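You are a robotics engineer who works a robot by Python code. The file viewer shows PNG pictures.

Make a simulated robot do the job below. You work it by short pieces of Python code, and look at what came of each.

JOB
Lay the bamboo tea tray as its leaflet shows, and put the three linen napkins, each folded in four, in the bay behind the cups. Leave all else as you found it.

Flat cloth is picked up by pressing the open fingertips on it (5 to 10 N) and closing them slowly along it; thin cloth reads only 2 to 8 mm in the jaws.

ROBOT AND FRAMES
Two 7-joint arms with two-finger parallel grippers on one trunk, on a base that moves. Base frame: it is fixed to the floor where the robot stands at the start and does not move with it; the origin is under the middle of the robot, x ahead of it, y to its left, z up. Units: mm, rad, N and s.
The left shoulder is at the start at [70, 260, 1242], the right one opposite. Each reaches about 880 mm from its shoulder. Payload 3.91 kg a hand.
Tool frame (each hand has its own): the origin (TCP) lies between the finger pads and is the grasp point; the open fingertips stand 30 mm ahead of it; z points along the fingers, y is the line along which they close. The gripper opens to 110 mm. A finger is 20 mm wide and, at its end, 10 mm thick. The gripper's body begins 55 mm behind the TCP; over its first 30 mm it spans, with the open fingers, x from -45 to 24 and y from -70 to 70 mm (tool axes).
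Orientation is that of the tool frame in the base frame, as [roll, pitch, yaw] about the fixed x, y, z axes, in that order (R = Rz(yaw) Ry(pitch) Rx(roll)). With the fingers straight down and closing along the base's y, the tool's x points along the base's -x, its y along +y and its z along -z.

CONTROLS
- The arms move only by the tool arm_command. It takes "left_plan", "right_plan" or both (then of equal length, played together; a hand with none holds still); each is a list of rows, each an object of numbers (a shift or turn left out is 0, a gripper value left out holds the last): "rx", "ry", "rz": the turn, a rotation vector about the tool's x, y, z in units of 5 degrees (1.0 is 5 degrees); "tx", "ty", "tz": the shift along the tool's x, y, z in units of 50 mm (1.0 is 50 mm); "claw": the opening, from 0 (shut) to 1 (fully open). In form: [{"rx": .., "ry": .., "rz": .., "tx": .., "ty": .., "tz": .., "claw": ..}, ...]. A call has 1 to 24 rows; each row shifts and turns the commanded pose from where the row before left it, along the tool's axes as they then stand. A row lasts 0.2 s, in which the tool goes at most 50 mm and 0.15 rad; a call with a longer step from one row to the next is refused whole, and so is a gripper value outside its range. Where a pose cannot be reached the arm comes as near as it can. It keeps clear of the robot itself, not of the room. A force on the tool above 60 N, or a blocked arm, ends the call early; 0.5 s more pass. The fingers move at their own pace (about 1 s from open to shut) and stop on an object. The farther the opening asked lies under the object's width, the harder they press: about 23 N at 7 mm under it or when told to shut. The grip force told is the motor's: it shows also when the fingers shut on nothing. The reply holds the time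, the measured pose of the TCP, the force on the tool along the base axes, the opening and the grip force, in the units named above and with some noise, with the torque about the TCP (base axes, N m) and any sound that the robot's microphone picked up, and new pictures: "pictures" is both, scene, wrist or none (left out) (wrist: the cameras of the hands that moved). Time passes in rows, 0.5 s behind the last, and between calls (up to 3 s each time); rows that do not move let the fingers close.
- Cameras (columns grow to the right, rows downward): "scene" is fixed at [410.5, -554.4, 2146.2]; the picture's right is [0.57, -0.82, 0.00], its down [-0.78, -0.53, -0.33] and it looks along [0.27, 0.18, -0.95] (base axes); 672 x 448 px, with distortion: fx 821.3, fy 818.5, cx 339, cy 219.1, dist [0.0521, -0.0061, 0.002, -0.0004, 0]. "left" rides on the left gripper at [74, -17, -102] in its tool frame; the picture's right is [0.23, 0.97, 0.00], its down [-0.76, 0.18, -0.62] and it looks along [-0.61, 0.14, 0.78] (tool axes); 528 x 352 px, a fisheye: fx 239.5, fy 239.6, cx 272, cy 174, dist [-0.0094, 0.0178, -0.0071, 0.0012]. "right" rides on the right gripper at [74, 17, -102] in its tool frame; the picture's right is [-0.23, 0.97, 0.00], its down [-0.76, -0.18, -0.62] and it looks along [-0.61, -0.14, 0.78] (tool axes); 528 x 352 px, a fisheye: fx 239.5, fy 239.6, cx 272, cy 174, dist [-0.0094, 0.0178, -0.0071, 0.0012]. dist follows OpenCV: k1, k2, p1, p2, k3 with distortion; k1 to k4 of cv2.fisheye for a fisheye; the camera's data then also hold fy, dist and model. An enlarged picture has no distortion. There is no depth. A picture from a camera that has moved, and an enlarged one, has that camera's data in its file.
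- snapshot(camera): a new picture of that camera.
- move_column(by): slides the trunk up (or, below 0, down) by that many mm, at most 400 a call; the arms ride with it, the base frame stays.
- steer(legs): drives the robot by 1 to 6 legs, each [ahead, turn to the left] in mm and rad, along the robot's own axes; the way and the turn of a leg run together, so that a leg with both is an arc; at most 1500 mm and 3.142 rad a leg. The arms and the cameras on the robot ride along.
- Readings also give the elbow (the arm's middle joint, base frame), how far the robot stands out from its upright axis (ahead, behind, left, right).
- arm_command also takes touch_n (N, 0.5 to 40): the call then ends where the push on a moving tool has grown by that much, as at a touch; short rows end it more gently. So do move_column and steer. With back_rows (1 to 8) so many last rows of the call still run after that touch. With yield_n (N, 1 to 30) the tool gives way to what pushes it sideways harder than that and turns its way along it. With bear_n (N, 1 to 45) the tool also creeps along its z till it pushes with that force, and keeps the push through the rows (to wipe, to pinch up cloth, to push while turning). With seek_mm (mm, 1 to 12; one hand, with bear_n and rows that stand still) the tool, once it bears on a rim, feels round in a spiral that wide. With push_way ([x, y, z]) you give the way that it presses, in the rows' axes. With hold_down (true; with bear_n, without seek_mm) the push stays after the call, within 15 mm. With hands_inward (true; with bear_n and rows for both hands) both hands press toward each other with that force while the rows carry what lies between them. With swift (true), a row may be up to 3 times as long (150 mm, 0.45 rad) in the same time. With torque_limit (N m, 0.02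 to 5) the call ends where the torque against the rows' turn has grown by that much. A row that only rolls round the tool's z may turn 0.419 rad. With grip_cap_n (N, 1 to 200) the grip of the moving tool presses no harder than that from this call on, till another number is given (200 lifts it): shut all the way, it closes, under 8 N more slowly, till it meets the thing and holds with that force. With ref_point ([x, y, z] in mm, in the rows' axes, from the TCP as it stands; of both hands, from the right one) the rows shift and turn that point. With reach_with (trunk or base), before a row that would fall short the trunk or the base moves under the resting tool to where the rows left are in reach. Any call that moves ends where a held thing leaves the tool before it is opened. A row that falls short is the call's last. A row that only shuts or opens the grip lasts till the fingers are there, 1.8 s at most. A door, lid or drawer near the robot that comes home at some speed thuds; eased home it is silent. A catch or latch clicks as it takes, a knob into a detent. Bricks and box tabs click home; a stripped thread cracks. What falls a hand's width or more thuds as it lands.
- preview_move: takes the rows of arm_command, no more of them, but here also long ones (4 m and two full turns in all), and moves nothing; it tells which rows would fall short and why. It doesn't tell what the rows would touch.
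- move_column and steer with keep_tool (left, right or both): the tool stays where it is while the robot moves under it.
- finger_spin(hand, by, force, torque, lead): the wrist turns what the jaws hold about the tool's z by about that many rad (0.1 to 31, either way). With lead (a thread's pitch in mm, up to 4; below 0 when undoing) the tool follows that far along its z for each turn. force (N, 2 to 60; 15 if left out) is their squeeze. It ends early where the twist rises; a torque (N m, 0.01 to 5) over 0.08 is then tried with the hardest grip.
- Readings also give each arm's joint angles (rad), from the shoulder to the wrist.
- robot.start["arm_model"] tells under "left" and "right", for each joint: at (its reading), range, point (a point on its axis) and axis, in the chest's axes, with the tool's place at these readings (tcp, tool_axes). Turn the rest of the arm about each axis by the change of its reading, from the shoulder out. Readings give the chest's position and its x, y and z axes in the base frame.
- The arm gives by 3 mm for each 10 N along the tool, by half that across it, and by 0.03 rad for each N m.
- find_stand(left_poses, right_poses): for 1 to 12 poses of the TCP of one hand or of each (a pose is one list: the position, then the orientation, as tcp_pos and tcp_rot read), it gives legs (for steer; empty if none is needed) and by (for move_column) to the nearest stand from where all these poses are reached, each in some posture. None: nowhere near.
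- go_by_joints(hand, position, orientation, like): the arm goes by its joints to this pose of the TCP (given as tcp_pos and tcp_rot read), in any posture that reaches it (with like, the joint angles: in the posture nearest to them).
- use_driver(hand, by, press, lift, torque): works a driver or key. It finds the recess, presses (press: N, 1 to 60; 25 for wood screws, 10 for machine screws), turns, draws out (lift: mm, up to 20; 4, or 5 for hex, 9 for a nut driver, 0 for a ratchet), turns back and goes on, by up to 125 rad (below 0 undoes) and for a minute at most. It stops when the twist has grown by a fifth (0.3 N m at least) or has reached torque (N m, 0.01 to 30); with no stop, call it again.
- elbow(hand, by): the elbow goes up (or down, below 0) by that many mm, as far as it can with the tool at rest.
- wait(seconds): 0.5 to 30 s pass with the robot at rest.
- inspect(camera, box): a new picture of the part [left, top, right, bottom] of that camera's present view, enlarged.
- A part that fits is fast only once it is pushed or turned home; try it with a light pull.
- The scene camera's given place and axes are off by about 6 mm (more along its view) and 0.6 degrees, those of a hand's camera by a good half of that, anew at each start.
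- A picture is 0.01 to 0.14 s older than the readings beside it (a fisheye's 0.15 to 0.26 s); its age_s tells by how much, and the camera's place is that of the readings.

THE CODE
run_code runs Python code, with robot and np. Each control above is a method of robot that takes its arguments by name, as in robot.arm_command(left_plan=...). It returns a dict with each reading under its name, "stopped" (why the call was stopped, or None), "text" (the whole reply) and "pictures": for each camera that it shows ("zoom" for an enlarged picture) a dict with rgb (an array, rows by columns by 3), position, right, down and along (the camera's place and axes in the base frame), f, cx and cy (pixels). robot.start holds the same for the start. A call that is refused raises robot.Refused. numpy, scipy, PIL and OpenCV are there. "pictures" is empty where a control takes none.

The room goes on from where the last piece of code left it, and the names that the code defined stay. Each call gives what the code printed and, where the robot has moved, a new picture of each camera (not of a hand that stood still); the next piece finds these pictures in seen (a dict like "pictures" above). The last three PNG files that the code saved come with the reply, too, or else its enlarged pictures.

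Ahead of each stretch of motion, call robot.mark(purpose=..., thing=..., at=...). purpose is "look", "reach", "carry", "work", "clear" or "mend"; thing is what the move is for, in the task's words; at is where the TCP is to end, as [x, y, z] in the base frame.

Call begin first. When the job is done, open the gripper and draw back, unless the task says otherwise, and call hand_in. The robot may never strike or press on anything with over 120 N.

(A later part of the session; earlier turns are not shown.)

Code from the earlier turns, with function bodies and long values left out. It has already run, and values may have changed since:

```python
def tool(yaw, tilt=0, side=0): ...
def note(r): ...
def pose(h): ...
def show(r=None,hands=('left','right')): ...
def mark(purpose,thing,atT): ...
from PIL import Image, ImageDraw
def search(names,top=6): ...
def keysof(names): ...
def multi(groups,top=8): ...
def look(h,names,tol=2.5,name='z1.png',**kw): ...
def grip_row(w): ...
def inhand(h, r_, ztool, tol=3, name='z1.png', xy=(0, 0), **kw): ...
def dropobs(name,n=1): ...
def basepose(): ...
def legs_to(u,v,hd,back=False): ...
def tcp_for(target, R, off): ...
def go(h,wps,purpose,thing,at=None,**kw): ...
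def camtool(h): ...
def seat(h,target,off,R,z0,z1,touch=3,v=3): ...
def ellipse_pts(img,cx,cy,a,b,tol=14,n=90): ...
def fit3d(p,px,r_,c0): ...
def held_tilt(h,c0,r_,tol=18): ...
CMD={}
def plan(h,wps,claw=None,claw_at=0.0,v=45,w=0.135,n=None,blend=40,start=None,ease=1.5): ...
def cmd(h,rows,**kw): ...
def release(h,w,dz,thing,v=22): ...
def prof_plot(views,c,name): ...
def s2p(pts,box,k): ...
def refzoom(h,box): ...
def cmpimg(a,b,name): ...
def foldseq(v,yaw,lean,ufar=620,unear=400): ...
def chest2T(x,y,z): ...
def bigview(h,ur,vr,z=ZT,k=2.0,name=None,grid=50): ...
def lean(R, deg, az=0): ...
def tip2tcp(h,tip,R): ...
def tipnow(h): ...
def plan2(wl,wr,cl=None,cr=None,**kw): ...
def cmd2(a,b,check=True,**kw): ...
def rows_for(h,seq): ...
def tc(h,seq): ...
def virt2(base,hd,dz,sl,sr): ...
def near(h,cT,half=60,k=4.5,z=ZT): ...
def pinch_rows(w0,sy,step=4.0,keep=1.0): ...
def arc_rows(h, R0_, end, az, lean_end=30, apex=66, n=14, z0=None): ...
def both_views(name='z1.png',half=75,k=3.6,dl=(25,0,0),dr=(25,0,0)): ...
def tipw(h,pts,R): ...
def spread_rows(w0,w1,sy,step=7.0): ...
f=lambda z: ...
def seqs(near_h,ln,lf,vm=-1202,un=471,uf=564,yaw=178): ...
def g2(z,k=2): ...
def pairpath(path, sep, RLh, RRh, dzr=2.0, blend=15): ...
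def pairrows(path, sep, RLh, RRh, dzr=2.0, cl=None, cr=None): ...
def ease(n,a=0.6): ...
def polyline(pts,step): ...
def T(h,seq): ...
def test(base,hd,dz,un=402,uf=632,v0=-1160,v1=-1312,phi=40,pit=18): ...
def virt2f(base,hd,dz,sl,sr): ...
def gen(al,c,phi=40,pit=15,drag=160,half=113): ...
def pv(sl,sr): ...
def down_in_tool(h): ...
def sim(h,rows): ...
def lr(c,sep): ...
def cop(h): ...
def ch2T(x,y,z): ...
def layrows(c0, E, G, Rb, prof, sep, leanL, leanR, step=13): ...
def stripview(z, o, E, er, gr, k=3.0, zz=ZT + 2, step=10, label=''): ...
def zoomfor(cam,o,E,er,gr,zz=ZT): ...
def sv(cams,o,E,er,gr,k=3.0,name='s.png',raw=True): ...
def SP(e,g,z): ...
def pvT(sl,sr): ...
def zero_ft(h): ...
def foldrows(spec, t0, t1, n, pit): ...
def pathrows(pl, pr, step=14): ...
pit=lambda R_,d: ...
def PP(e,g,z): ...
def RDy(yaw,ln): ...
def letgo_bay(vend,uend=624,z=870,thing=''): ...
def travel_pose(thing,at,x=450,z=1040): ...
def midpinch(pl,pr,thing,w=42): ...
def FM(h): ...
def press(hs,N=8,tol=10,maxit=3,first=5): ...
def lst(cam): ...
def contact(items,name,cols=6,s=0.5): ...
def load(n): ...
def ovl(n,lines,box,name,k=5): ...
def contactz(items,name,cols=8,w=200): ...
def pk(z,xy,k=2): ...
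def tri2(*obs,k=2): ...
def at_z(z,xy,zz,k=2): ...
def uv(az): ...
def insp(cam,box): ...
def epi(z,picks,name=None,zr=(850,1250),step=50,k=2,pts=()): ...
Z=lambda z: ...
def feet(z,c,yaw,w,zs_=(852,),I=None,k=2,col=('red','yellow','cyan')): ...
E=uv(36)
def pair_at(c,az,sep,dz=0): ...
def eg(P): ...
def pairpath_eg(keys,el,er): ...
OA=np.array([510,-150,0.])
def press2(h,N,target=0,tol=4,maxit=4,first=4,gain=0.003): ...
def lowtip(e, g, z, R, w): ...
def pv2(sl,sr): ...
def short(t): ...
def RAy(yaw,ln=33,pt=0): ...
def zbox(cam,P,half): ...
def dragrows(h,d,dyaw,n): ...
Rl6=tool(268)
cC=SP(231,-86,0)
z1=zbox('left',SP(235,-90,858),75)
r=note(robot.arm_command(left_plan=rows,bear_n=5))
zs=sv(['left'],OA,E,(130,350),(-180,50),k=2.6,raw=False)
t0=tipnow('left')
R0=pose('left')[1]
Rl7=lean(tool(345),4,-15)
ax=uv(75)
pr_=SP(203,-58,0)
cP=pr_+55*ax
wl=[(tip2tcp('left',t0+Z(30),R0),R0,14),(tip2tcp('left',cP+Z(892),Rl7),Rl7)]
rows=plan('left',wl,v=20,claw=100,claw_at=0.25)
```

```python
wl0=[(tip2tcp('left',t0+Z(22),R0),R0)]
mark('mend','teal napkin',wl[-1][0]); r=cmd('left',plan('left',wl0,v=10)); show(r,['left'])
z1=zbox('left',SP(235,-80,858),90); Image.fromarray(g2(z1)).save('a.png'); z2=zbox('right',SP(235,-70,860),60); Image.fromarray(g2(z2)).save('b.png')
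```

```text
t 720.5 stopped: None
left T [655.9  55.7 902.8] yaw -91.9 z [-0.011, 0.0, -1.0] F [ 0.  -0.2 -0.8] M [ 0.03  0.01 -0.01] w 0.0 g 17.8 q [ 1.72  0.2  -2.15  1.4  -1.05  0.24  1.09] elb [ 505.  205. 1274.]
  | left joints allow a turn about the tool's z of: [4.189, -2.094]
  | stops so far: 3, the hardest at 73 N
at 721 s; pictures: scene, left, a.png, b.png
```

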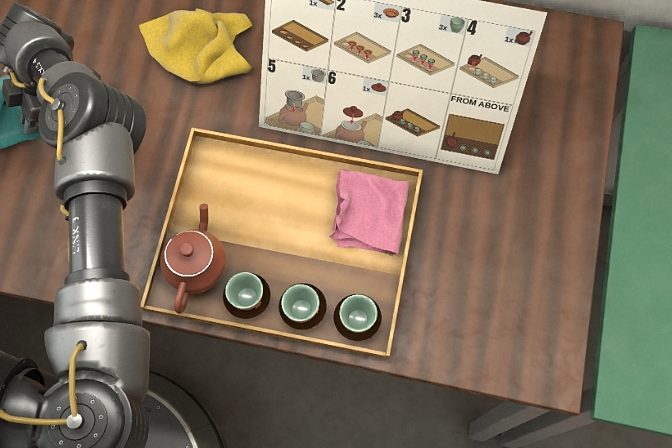

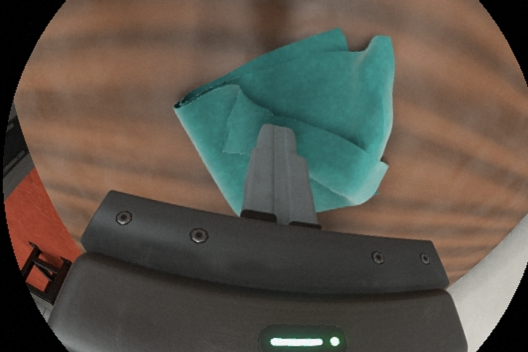

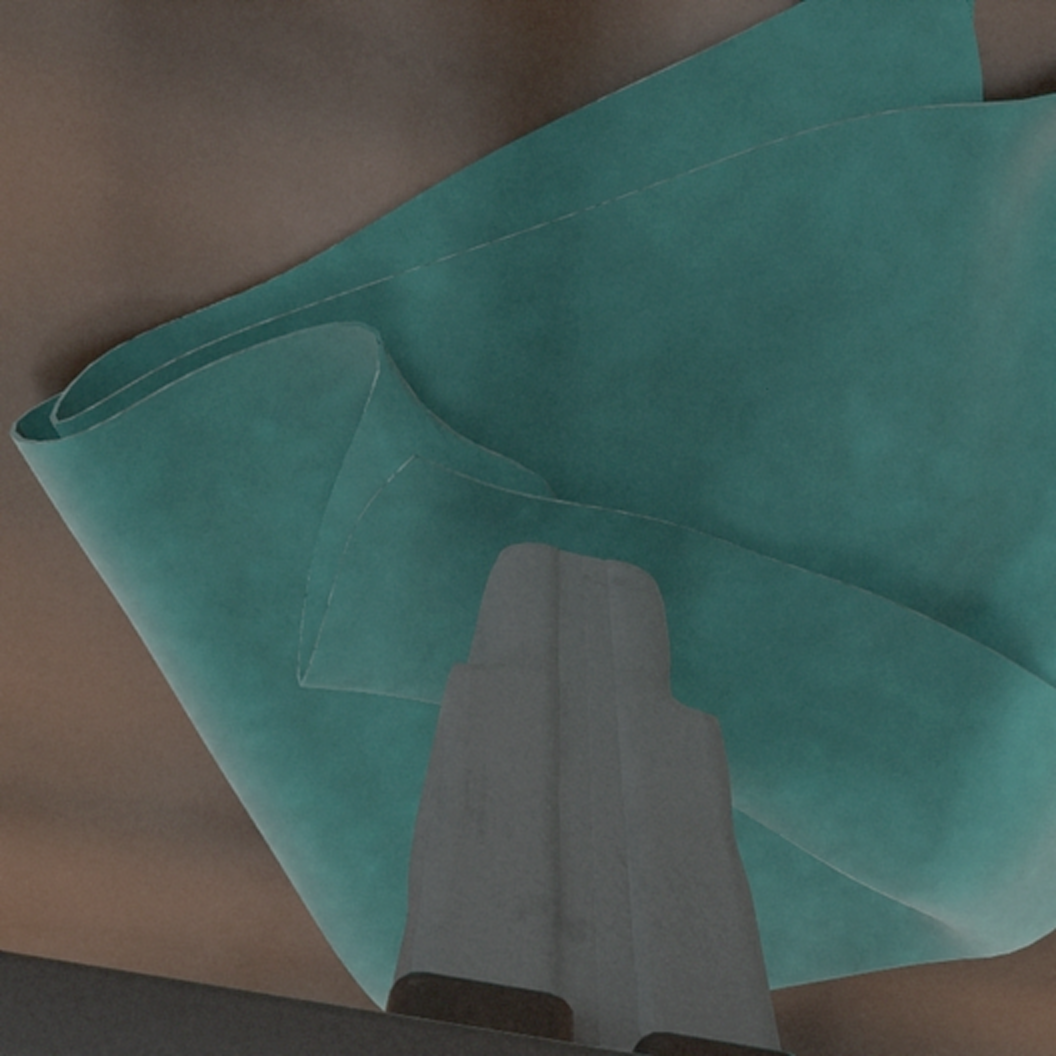

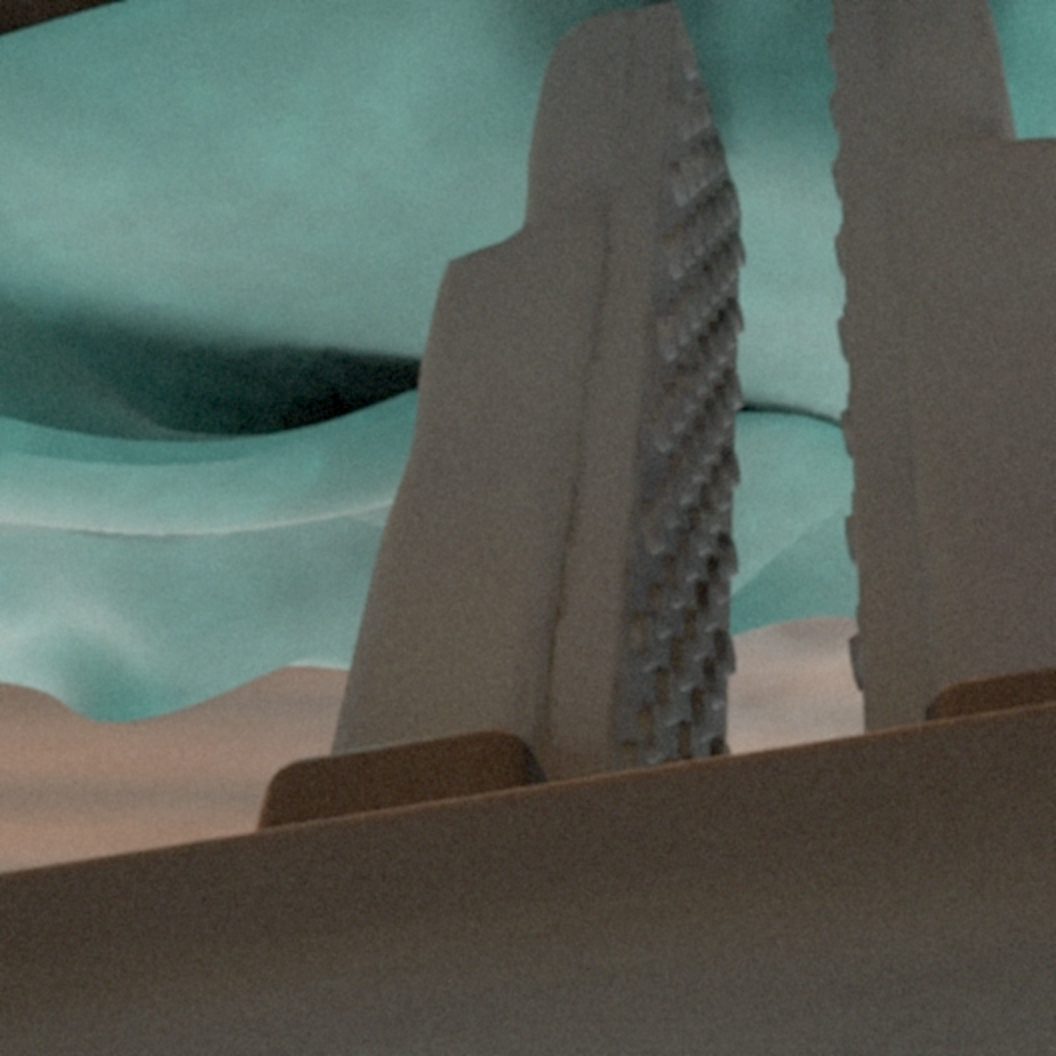

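```python
for nm,xy in dict(nose0=(300,685),nose1=(440,705),nose2=(735,808),nose3=(950,925),C=(415,455),ff=(380,350),ff2=(555,497),edge=(670,522),fold=(15,435),fold2=(385,1005)).items():
    print(nm,eg(at_z(z1,xy,857)),eg(at_z(z1,xy,864)))
epi(z2,[(z1,(735,808)),(z1,(950,925)),(z1,(440,705)),(z1,(300,685)),(z1,(850,875))],'b.png',zr=(850,880),step=10)
```

```text
nose0 [196.5 -78.  857. ] [200.1 -81.4 864. ]
nose1 [213.6 -66.7 857. ] [216.3 -70.6 864. ]
nose2 [246.9 -30.9 857. ] [248.  -36.5 864. ]
nose3 [271.8   7.7 857. ] [271.7   0.2 864. ]
C [ 228.4 -101.8  857. ] [ 230.4 -104.1  864. ]
ff [ 230.8 -115.1  857. ] [ 232.7 -116.7  864. ]
ff2 [242.3 -89.4 857. ] [243.7 -92.2 864. ]
edge [254.7 -80.1 857. ] [255.5 -83.4 864. ]
fold [ 183.3 -124.8  857. ] [ 187.5 -125.9  864. ]
fold2 [174.1 -12.7 857. ] [178.7 -19.2 864. ]
at 721 s; pictures: b.png
```

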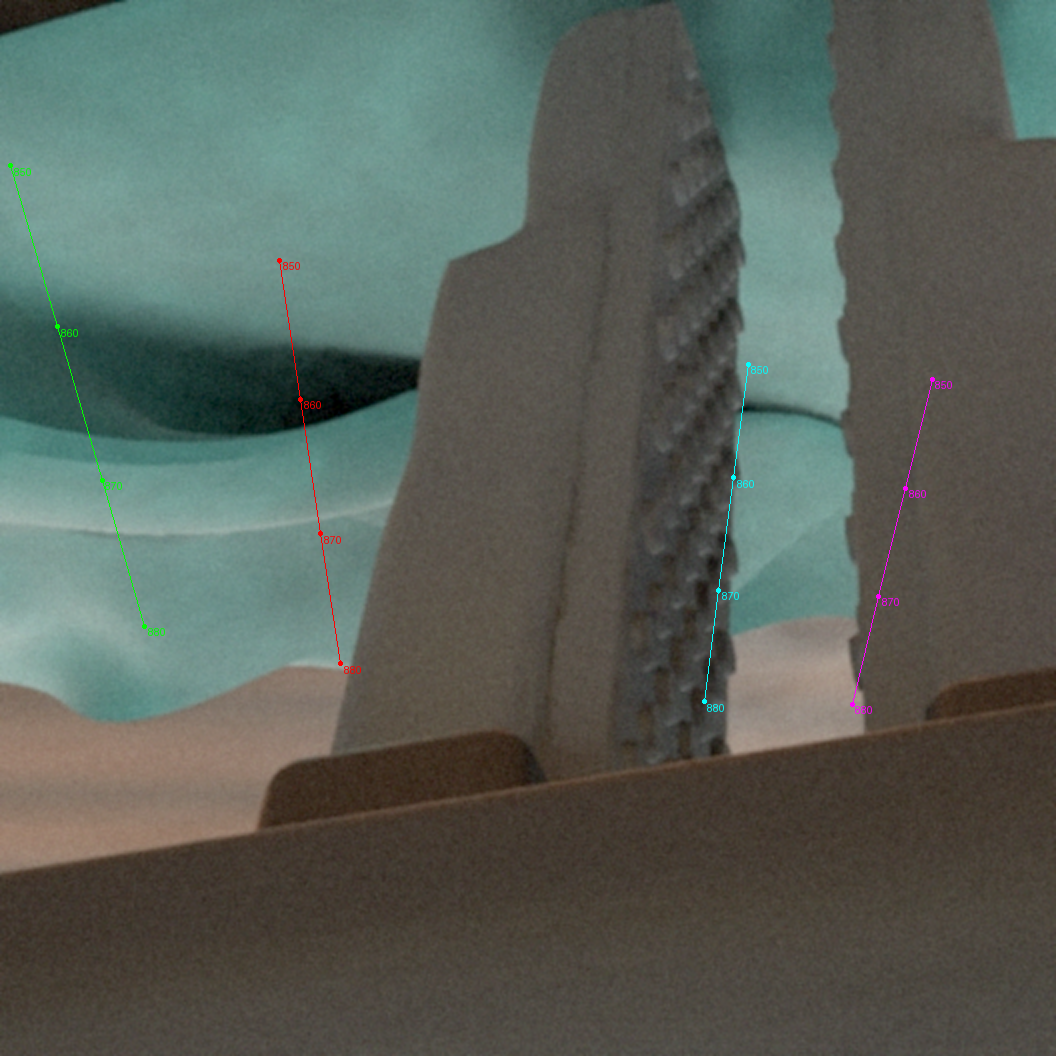

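```python
def rearpose(e,g,z,yaw,w=100,ln=3):
    R=lean(tool(yaw),ln,yaw); c=SP(e,g,z)+(w/2+5)*uv(yaw-270); return (tip2tcp('left',c,R),R)
t0=tipnow('left')
a=rearpose(216,-42,885,345); b=rearpose(217,-42,855.6,345)
wl=[(a[0],a[1],12),b]
rows=plan('left',wl,v=20,claw=100,claw_at=0.0); print(len(rows),robot.preview_move(left_plan=rows)['text'])
print(sim('left',rows).round(0))
```

```text
13 every row is in reach
[[657.  56. 873.]
 [659.  56. 874.]
 [660.  57. 875.]
 [662.  57. 876.]
 [663.  58. 877.]
 [665.  59. 878.]
 [666.  60. 879.]
 [668.  60. 880.]
 [669.  61. 881.]
 [671.  62. 881.]
 [674.  64. 876.]
 [675.  65. 862.]
 [675.  65. 856.]]
at 721 s; pictures: scene
```

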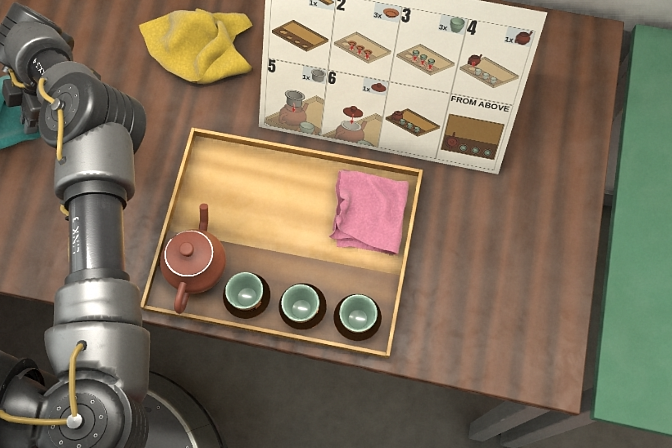

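```python
R0=pose('left')[1]; Rm=tool(285)
wl=[(tip2tcp('left',t0+[2,2,16],Rm),Rm,10),rearpose(216,-42,884,345)]
rows=plan('left',wl,v=20,claw=100,claw_at=0.3)
mark('mend','teal napkin',b[0]); r=cmd('left',rows); show(r,['left'])
zs=sv(['left'],OA,E,(130,350),(-180,50),k=2.6,raw=False); feet(zs[0],SP(217,-42,0)+55*uv(75),345,100,zs_=(855,864)).save('a.png')
```

```text
t 723.4 stopped: None
left T [671.9  64.3 914.2] yaw -15.1 z [0.049, -0.006, -0.999] F [ 0.1 -0.3 -0.6] M [ 0.03  0.01 -0.02] w 100.5 g 0.0 q [ 1.62  0.27 -1.91  1.35 -1.23  0.08  2.31] elb [ 502.  227. 1247.]
  | left joints allow a turn about the tool's z of: [5.585, -0.698]
  | stops so far: 3, the hardest at 73 N
at 723 s; pictures: scene, left, s.png, a.png
```

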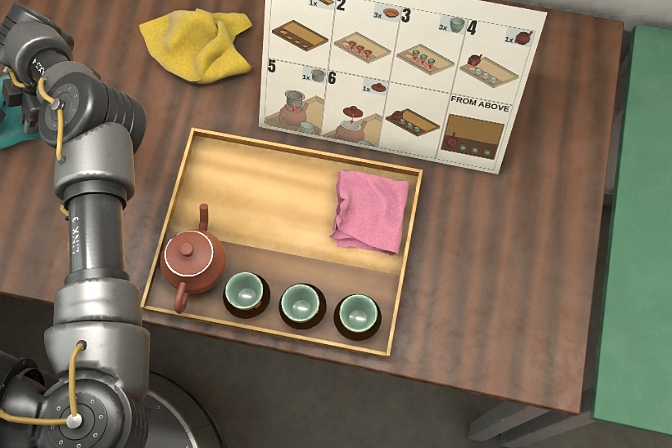

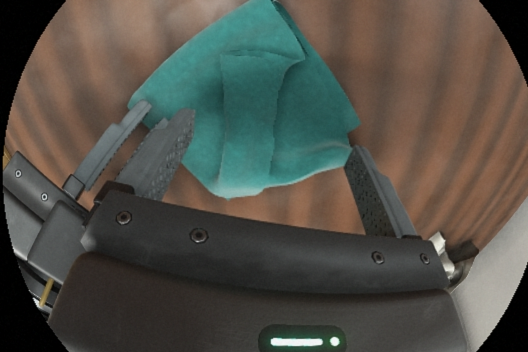

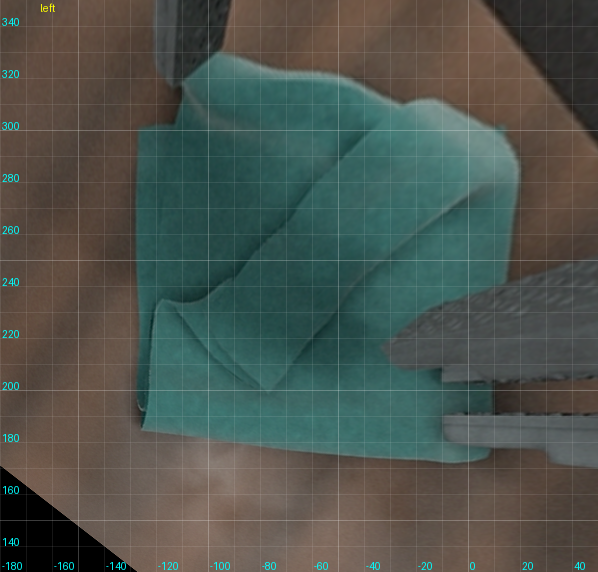

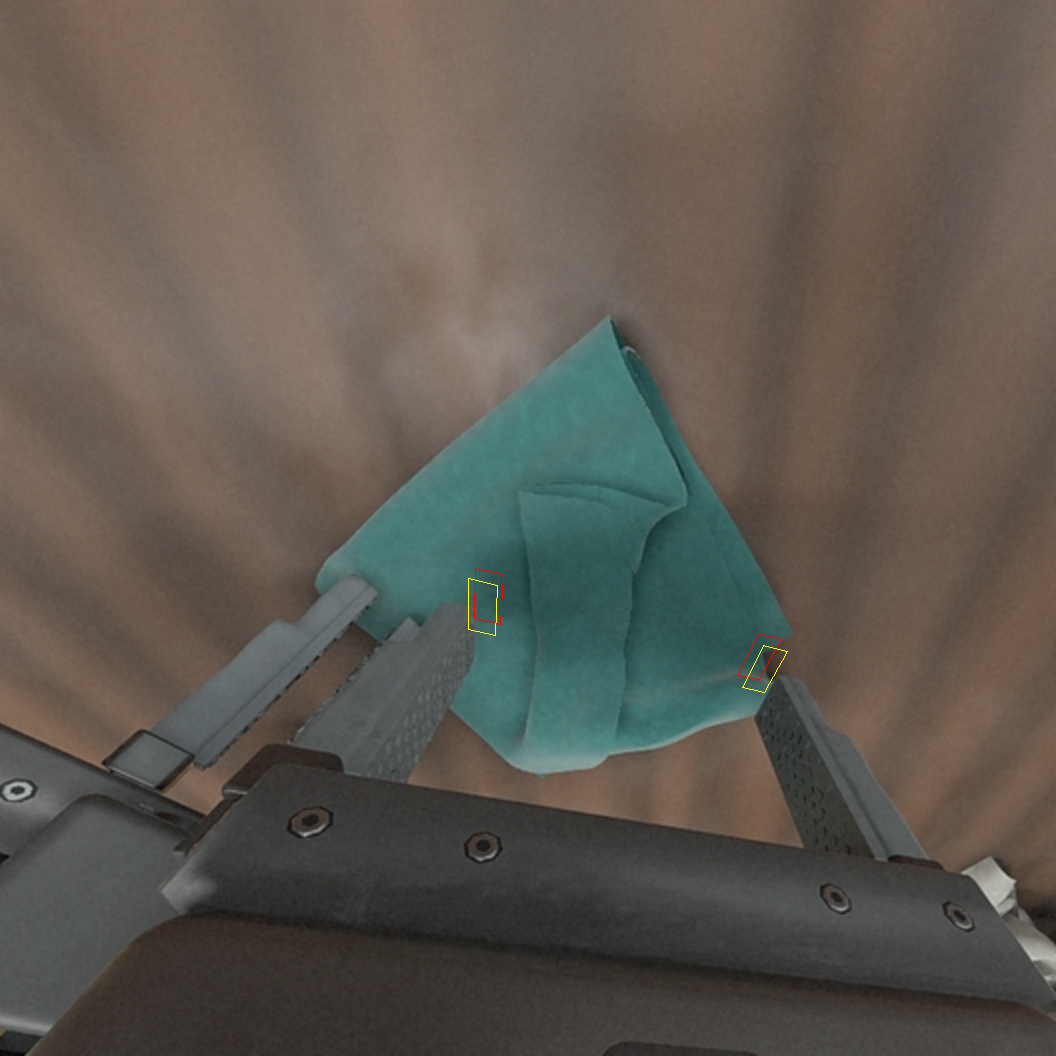

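```python
def rp(e,g,z,yaw,bl=8): a=rearpose(e,g,z,yaw,w=110,ln=2); return (a[0],a[1],bl)
wl=[rp(219,-44,868,352,6),rp(220,-45,855.3,352,3),rp(240,-62,855.2,345)[:2]]
rows=plan('left',wl,v=9,claw=110); print(len(rows),robot.preview_move(left_plan=rows)['text'])
mark('mend','teal napkin',rp(285,-78,855,322)[0]); r=cmd('left',rows); show(r,['left'])
zs=sv(['left'],OA,E,(130,350),(-180,50),k=2.6,raw=False); Image.fromarray(g2(zs[0])).save('a.png')
```

```text
9 every row is in reach
t 725.6 stopped: None
left T [681.4 100.2 885. ] yaw -15.1 z [0.036, -0.009, -0.999] F [-0.  -0.1 -0.9] M [ 0.01 -0.01 -0.01] w 110.0 g 0.0 q [ 1.57  0.3  -1.94  1.26 -1.19  0.09  2.19] elb [ 497.  242. 1228.]
  | left joints allow a turn about the tool's z of: [5.411, -0.873]
  | stops so far: 3, the hardest at 73 N
at 726 s; pictures: scene, left, s.png, a.png
```

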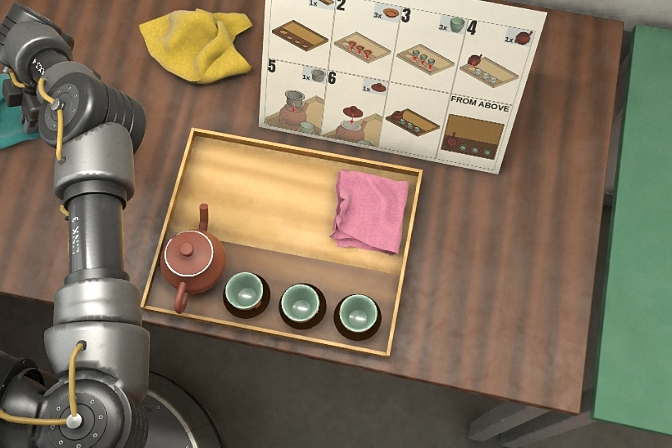

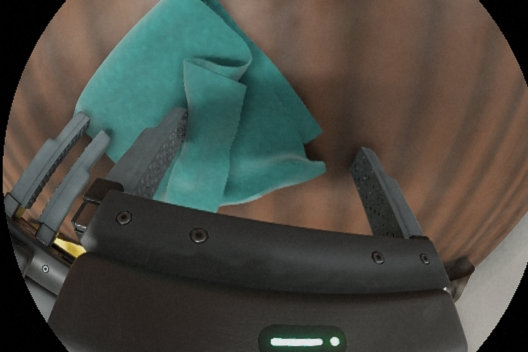

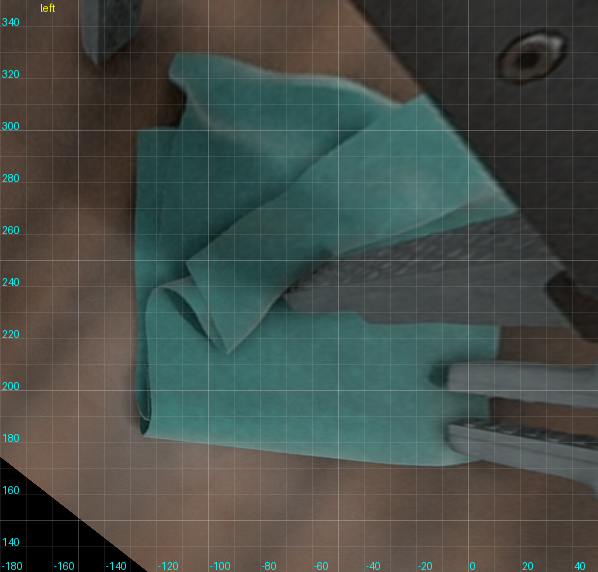

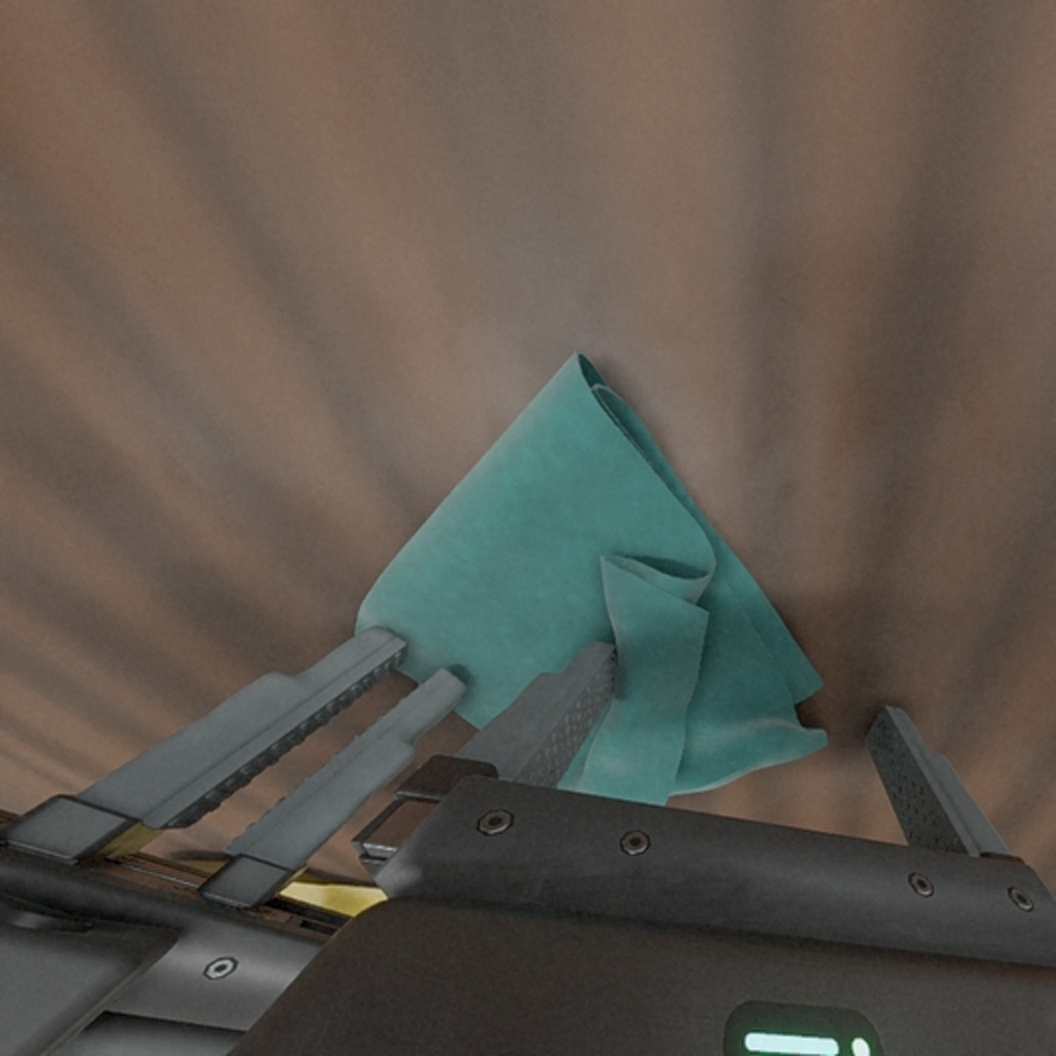

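```python
wl=[rp(252,-79,855.2,340,6),rp(270,-92,855.2,328)[:2]]
rows=plan('left',wl,v=8); r=cmd('left',rows); show(r,['left'])
zs=sv(['left'],OA,E,(130,350),(-180,50),k=2.6,raw=False); Image.fromarray(g2(zs[0])).save('a.png')
```

```text
t 727.5 stopped: None
left T [704.6 134.9 885. ] yaw -32.0 z [0.029, -0.02, -0.999] F [ 0.  -0.7 -0.6] M [-0.    0.02 -0.01] w 110.0 g 0.0 q [ 1.61  0.3  -2.06  1.13 -1.11  0.23  1.8 ] elb [ 498.  239. 1237.]
  | left joints allow a turn about the tool's z of: [5.061, -1.396]
  | stops so far: 3, the hardest at 73 N
at 728 s; pictures: scene, left, s.png, a.png
```

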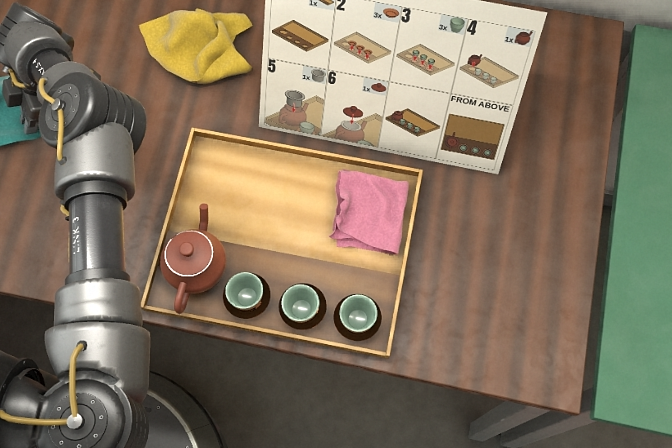

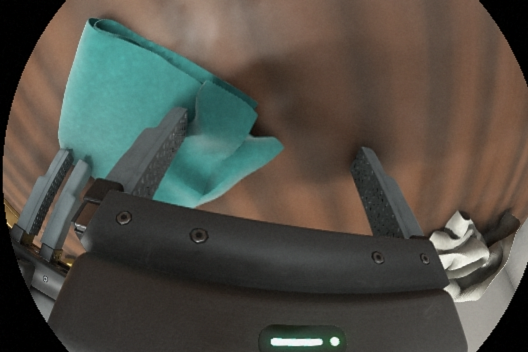

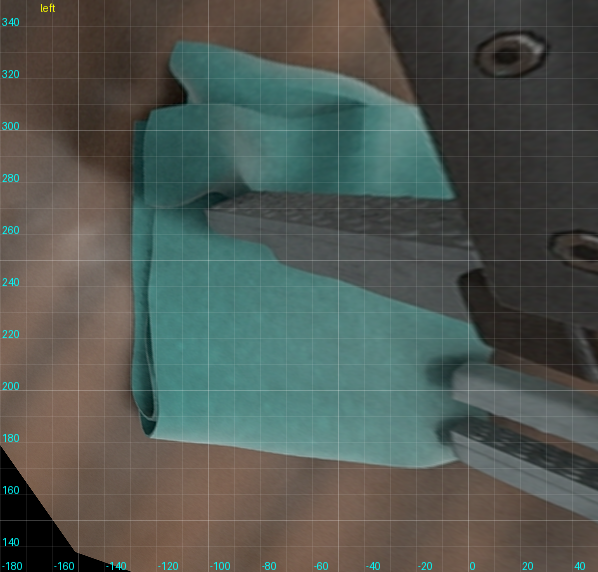

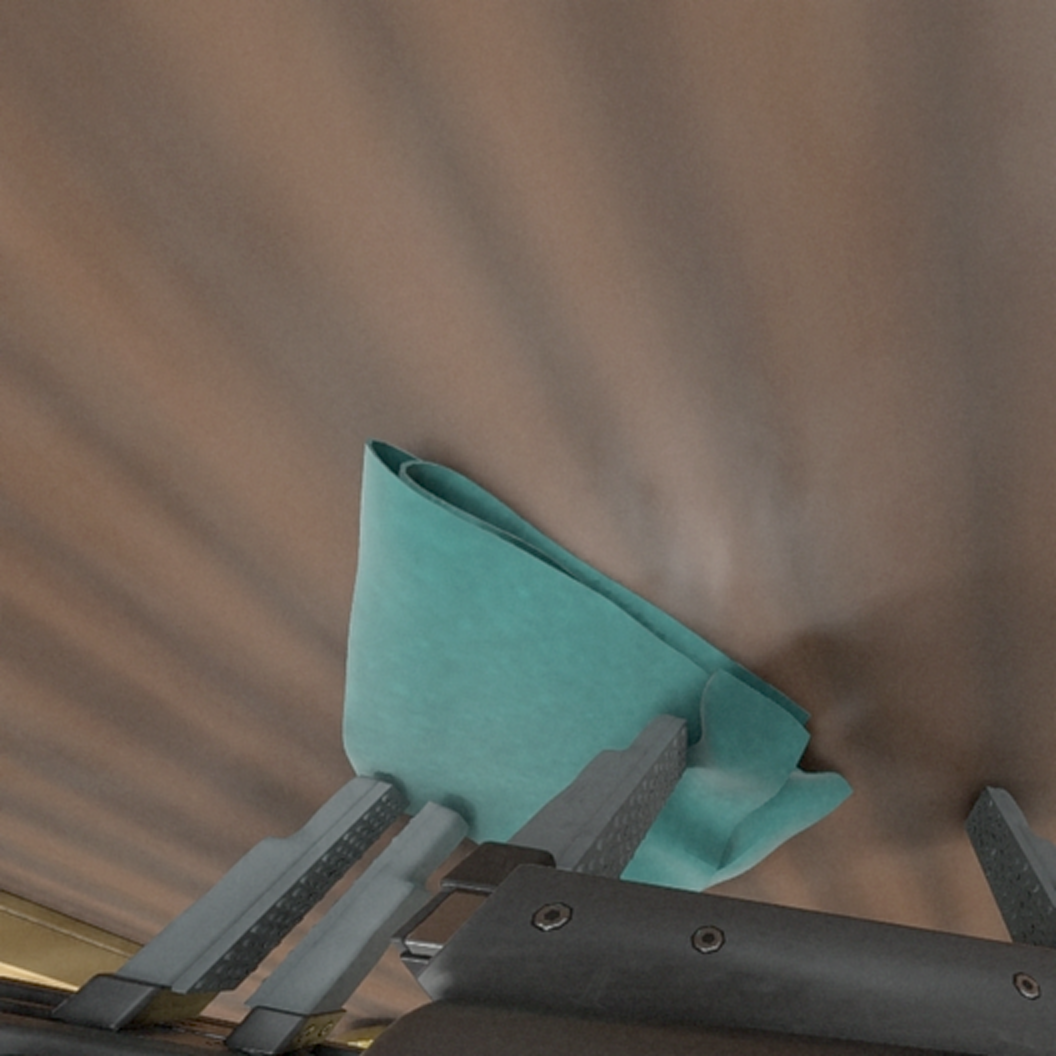

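```python
wl=[rp(285,-101,855.2,318,6),rp(308,-104,855.2,310)[:2]]
rows=plan('left',wl,v=8); mark('mend','teal napkin',wl[-1][0]); r=cmd('left',rows); show(r,['left'])
zs=sv(['left','right'],OA,E,(130,350),(-180,50),k=2.6,raw=False); Image.fromarray(g2(zs[0])).save('a.png'); Image.fromarray(g2(zs[1])).save('b.png')
```

```text
t 729.3 stopped: None
left T [742.3 154.7 885.1] yaw -50.2 z [0.021, -0.028, -0.999] F [ 0.2 -0.2 -0.8] M [ 0.02  0.04 -0.02] w 110.0 g 0.2 q [ 1.6   0.19 -2.22  0.84 -1.05  0.45  1.36] elb [ 508.  202. 1230.]
  | left joints allow a turn about the tool's z of: [4.538, -2.094]
  | stops so far: 3, the hardest at 73 N
at 729 s; pictures: scene, left, s.png, a.png, b.png
```

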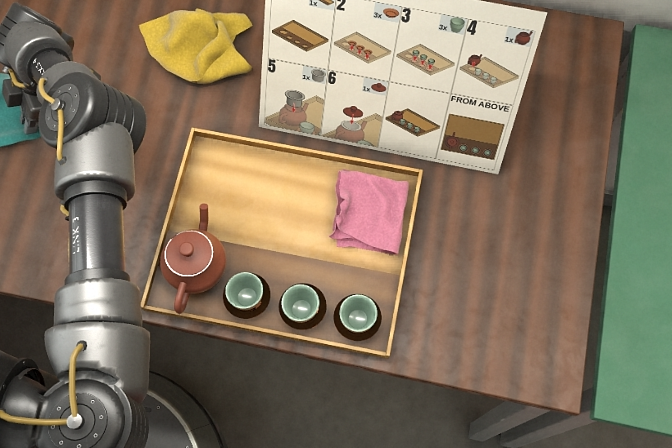

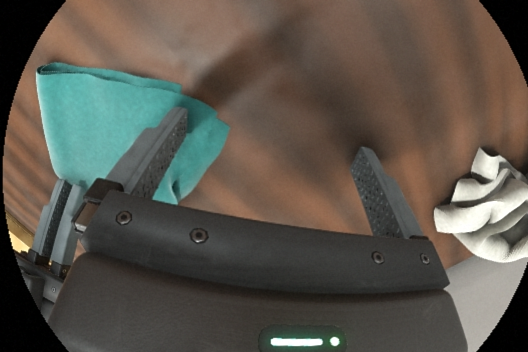

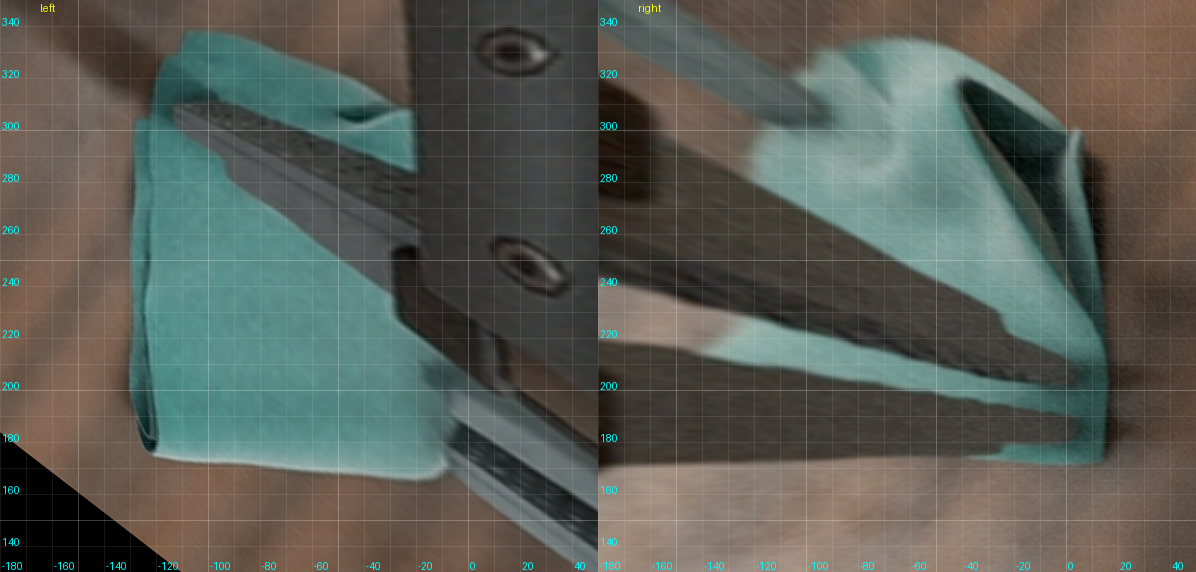

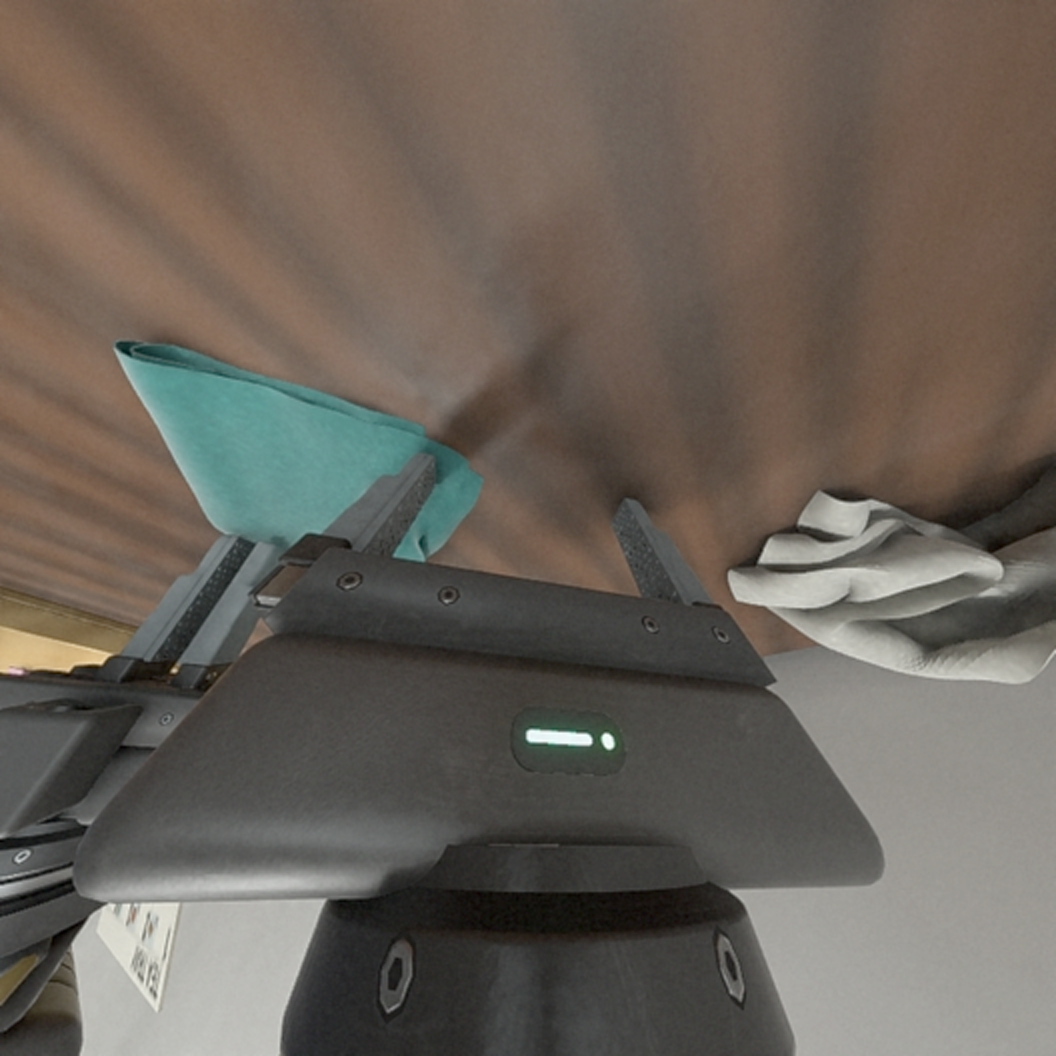

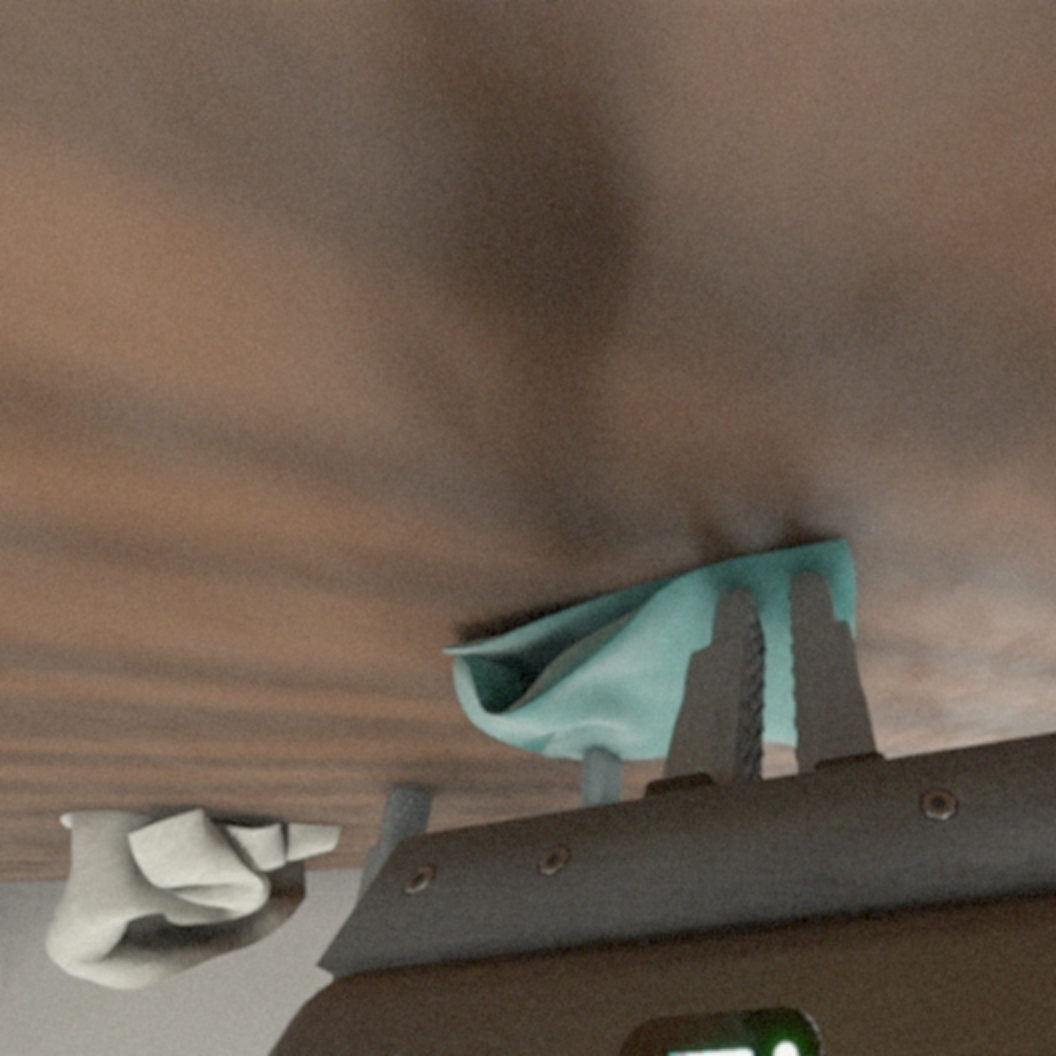

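```python
t0=tipnow('left'); R0=pose('left')[1]; Rl8=tool(292)
wl=[(tip2tcp('left',t0+Z(40),R0),R0,20),(tip2tcp('left',SP(335,-55,925),Rl8),Rl8)]
rows=plan('left',wl,v=25); print(robot.preview_move(left_plan=rows)['text'])
mark('clear','teal napkin',wl[-1][0]); r=cmd('left',rows); show(r,['left'])
zs=sv(['left','right'],OA,E,(150,360),(-160,50),k=2.8,raw=False); Image.fromarray(g2(zs[0])).save('a.png'); Image.fromarray(g2(zs[1])).save('b.png')
```

```text
every row is in reach
t 730.9 stopped: None
left T [747.4  91.4 955.3] yaw -68.0 z [-0.002, 0.001, -1.0] F [ 0.2 -0.1 -0.8] M [-0.    0.02 -0.02] w 110.0 g 0.0 q [ 1.73  0.05 -2.27  0.85 -1.13  0.57  1.16] elb [ 513.  152. 1278.]
  | left joints allow a turn about the tool's z of: [4.363, -2.094]
  | stops so far: 3, the hardest at 73 N
at 731 s; pictures: scene, left, s.png, a.png, b.png
```

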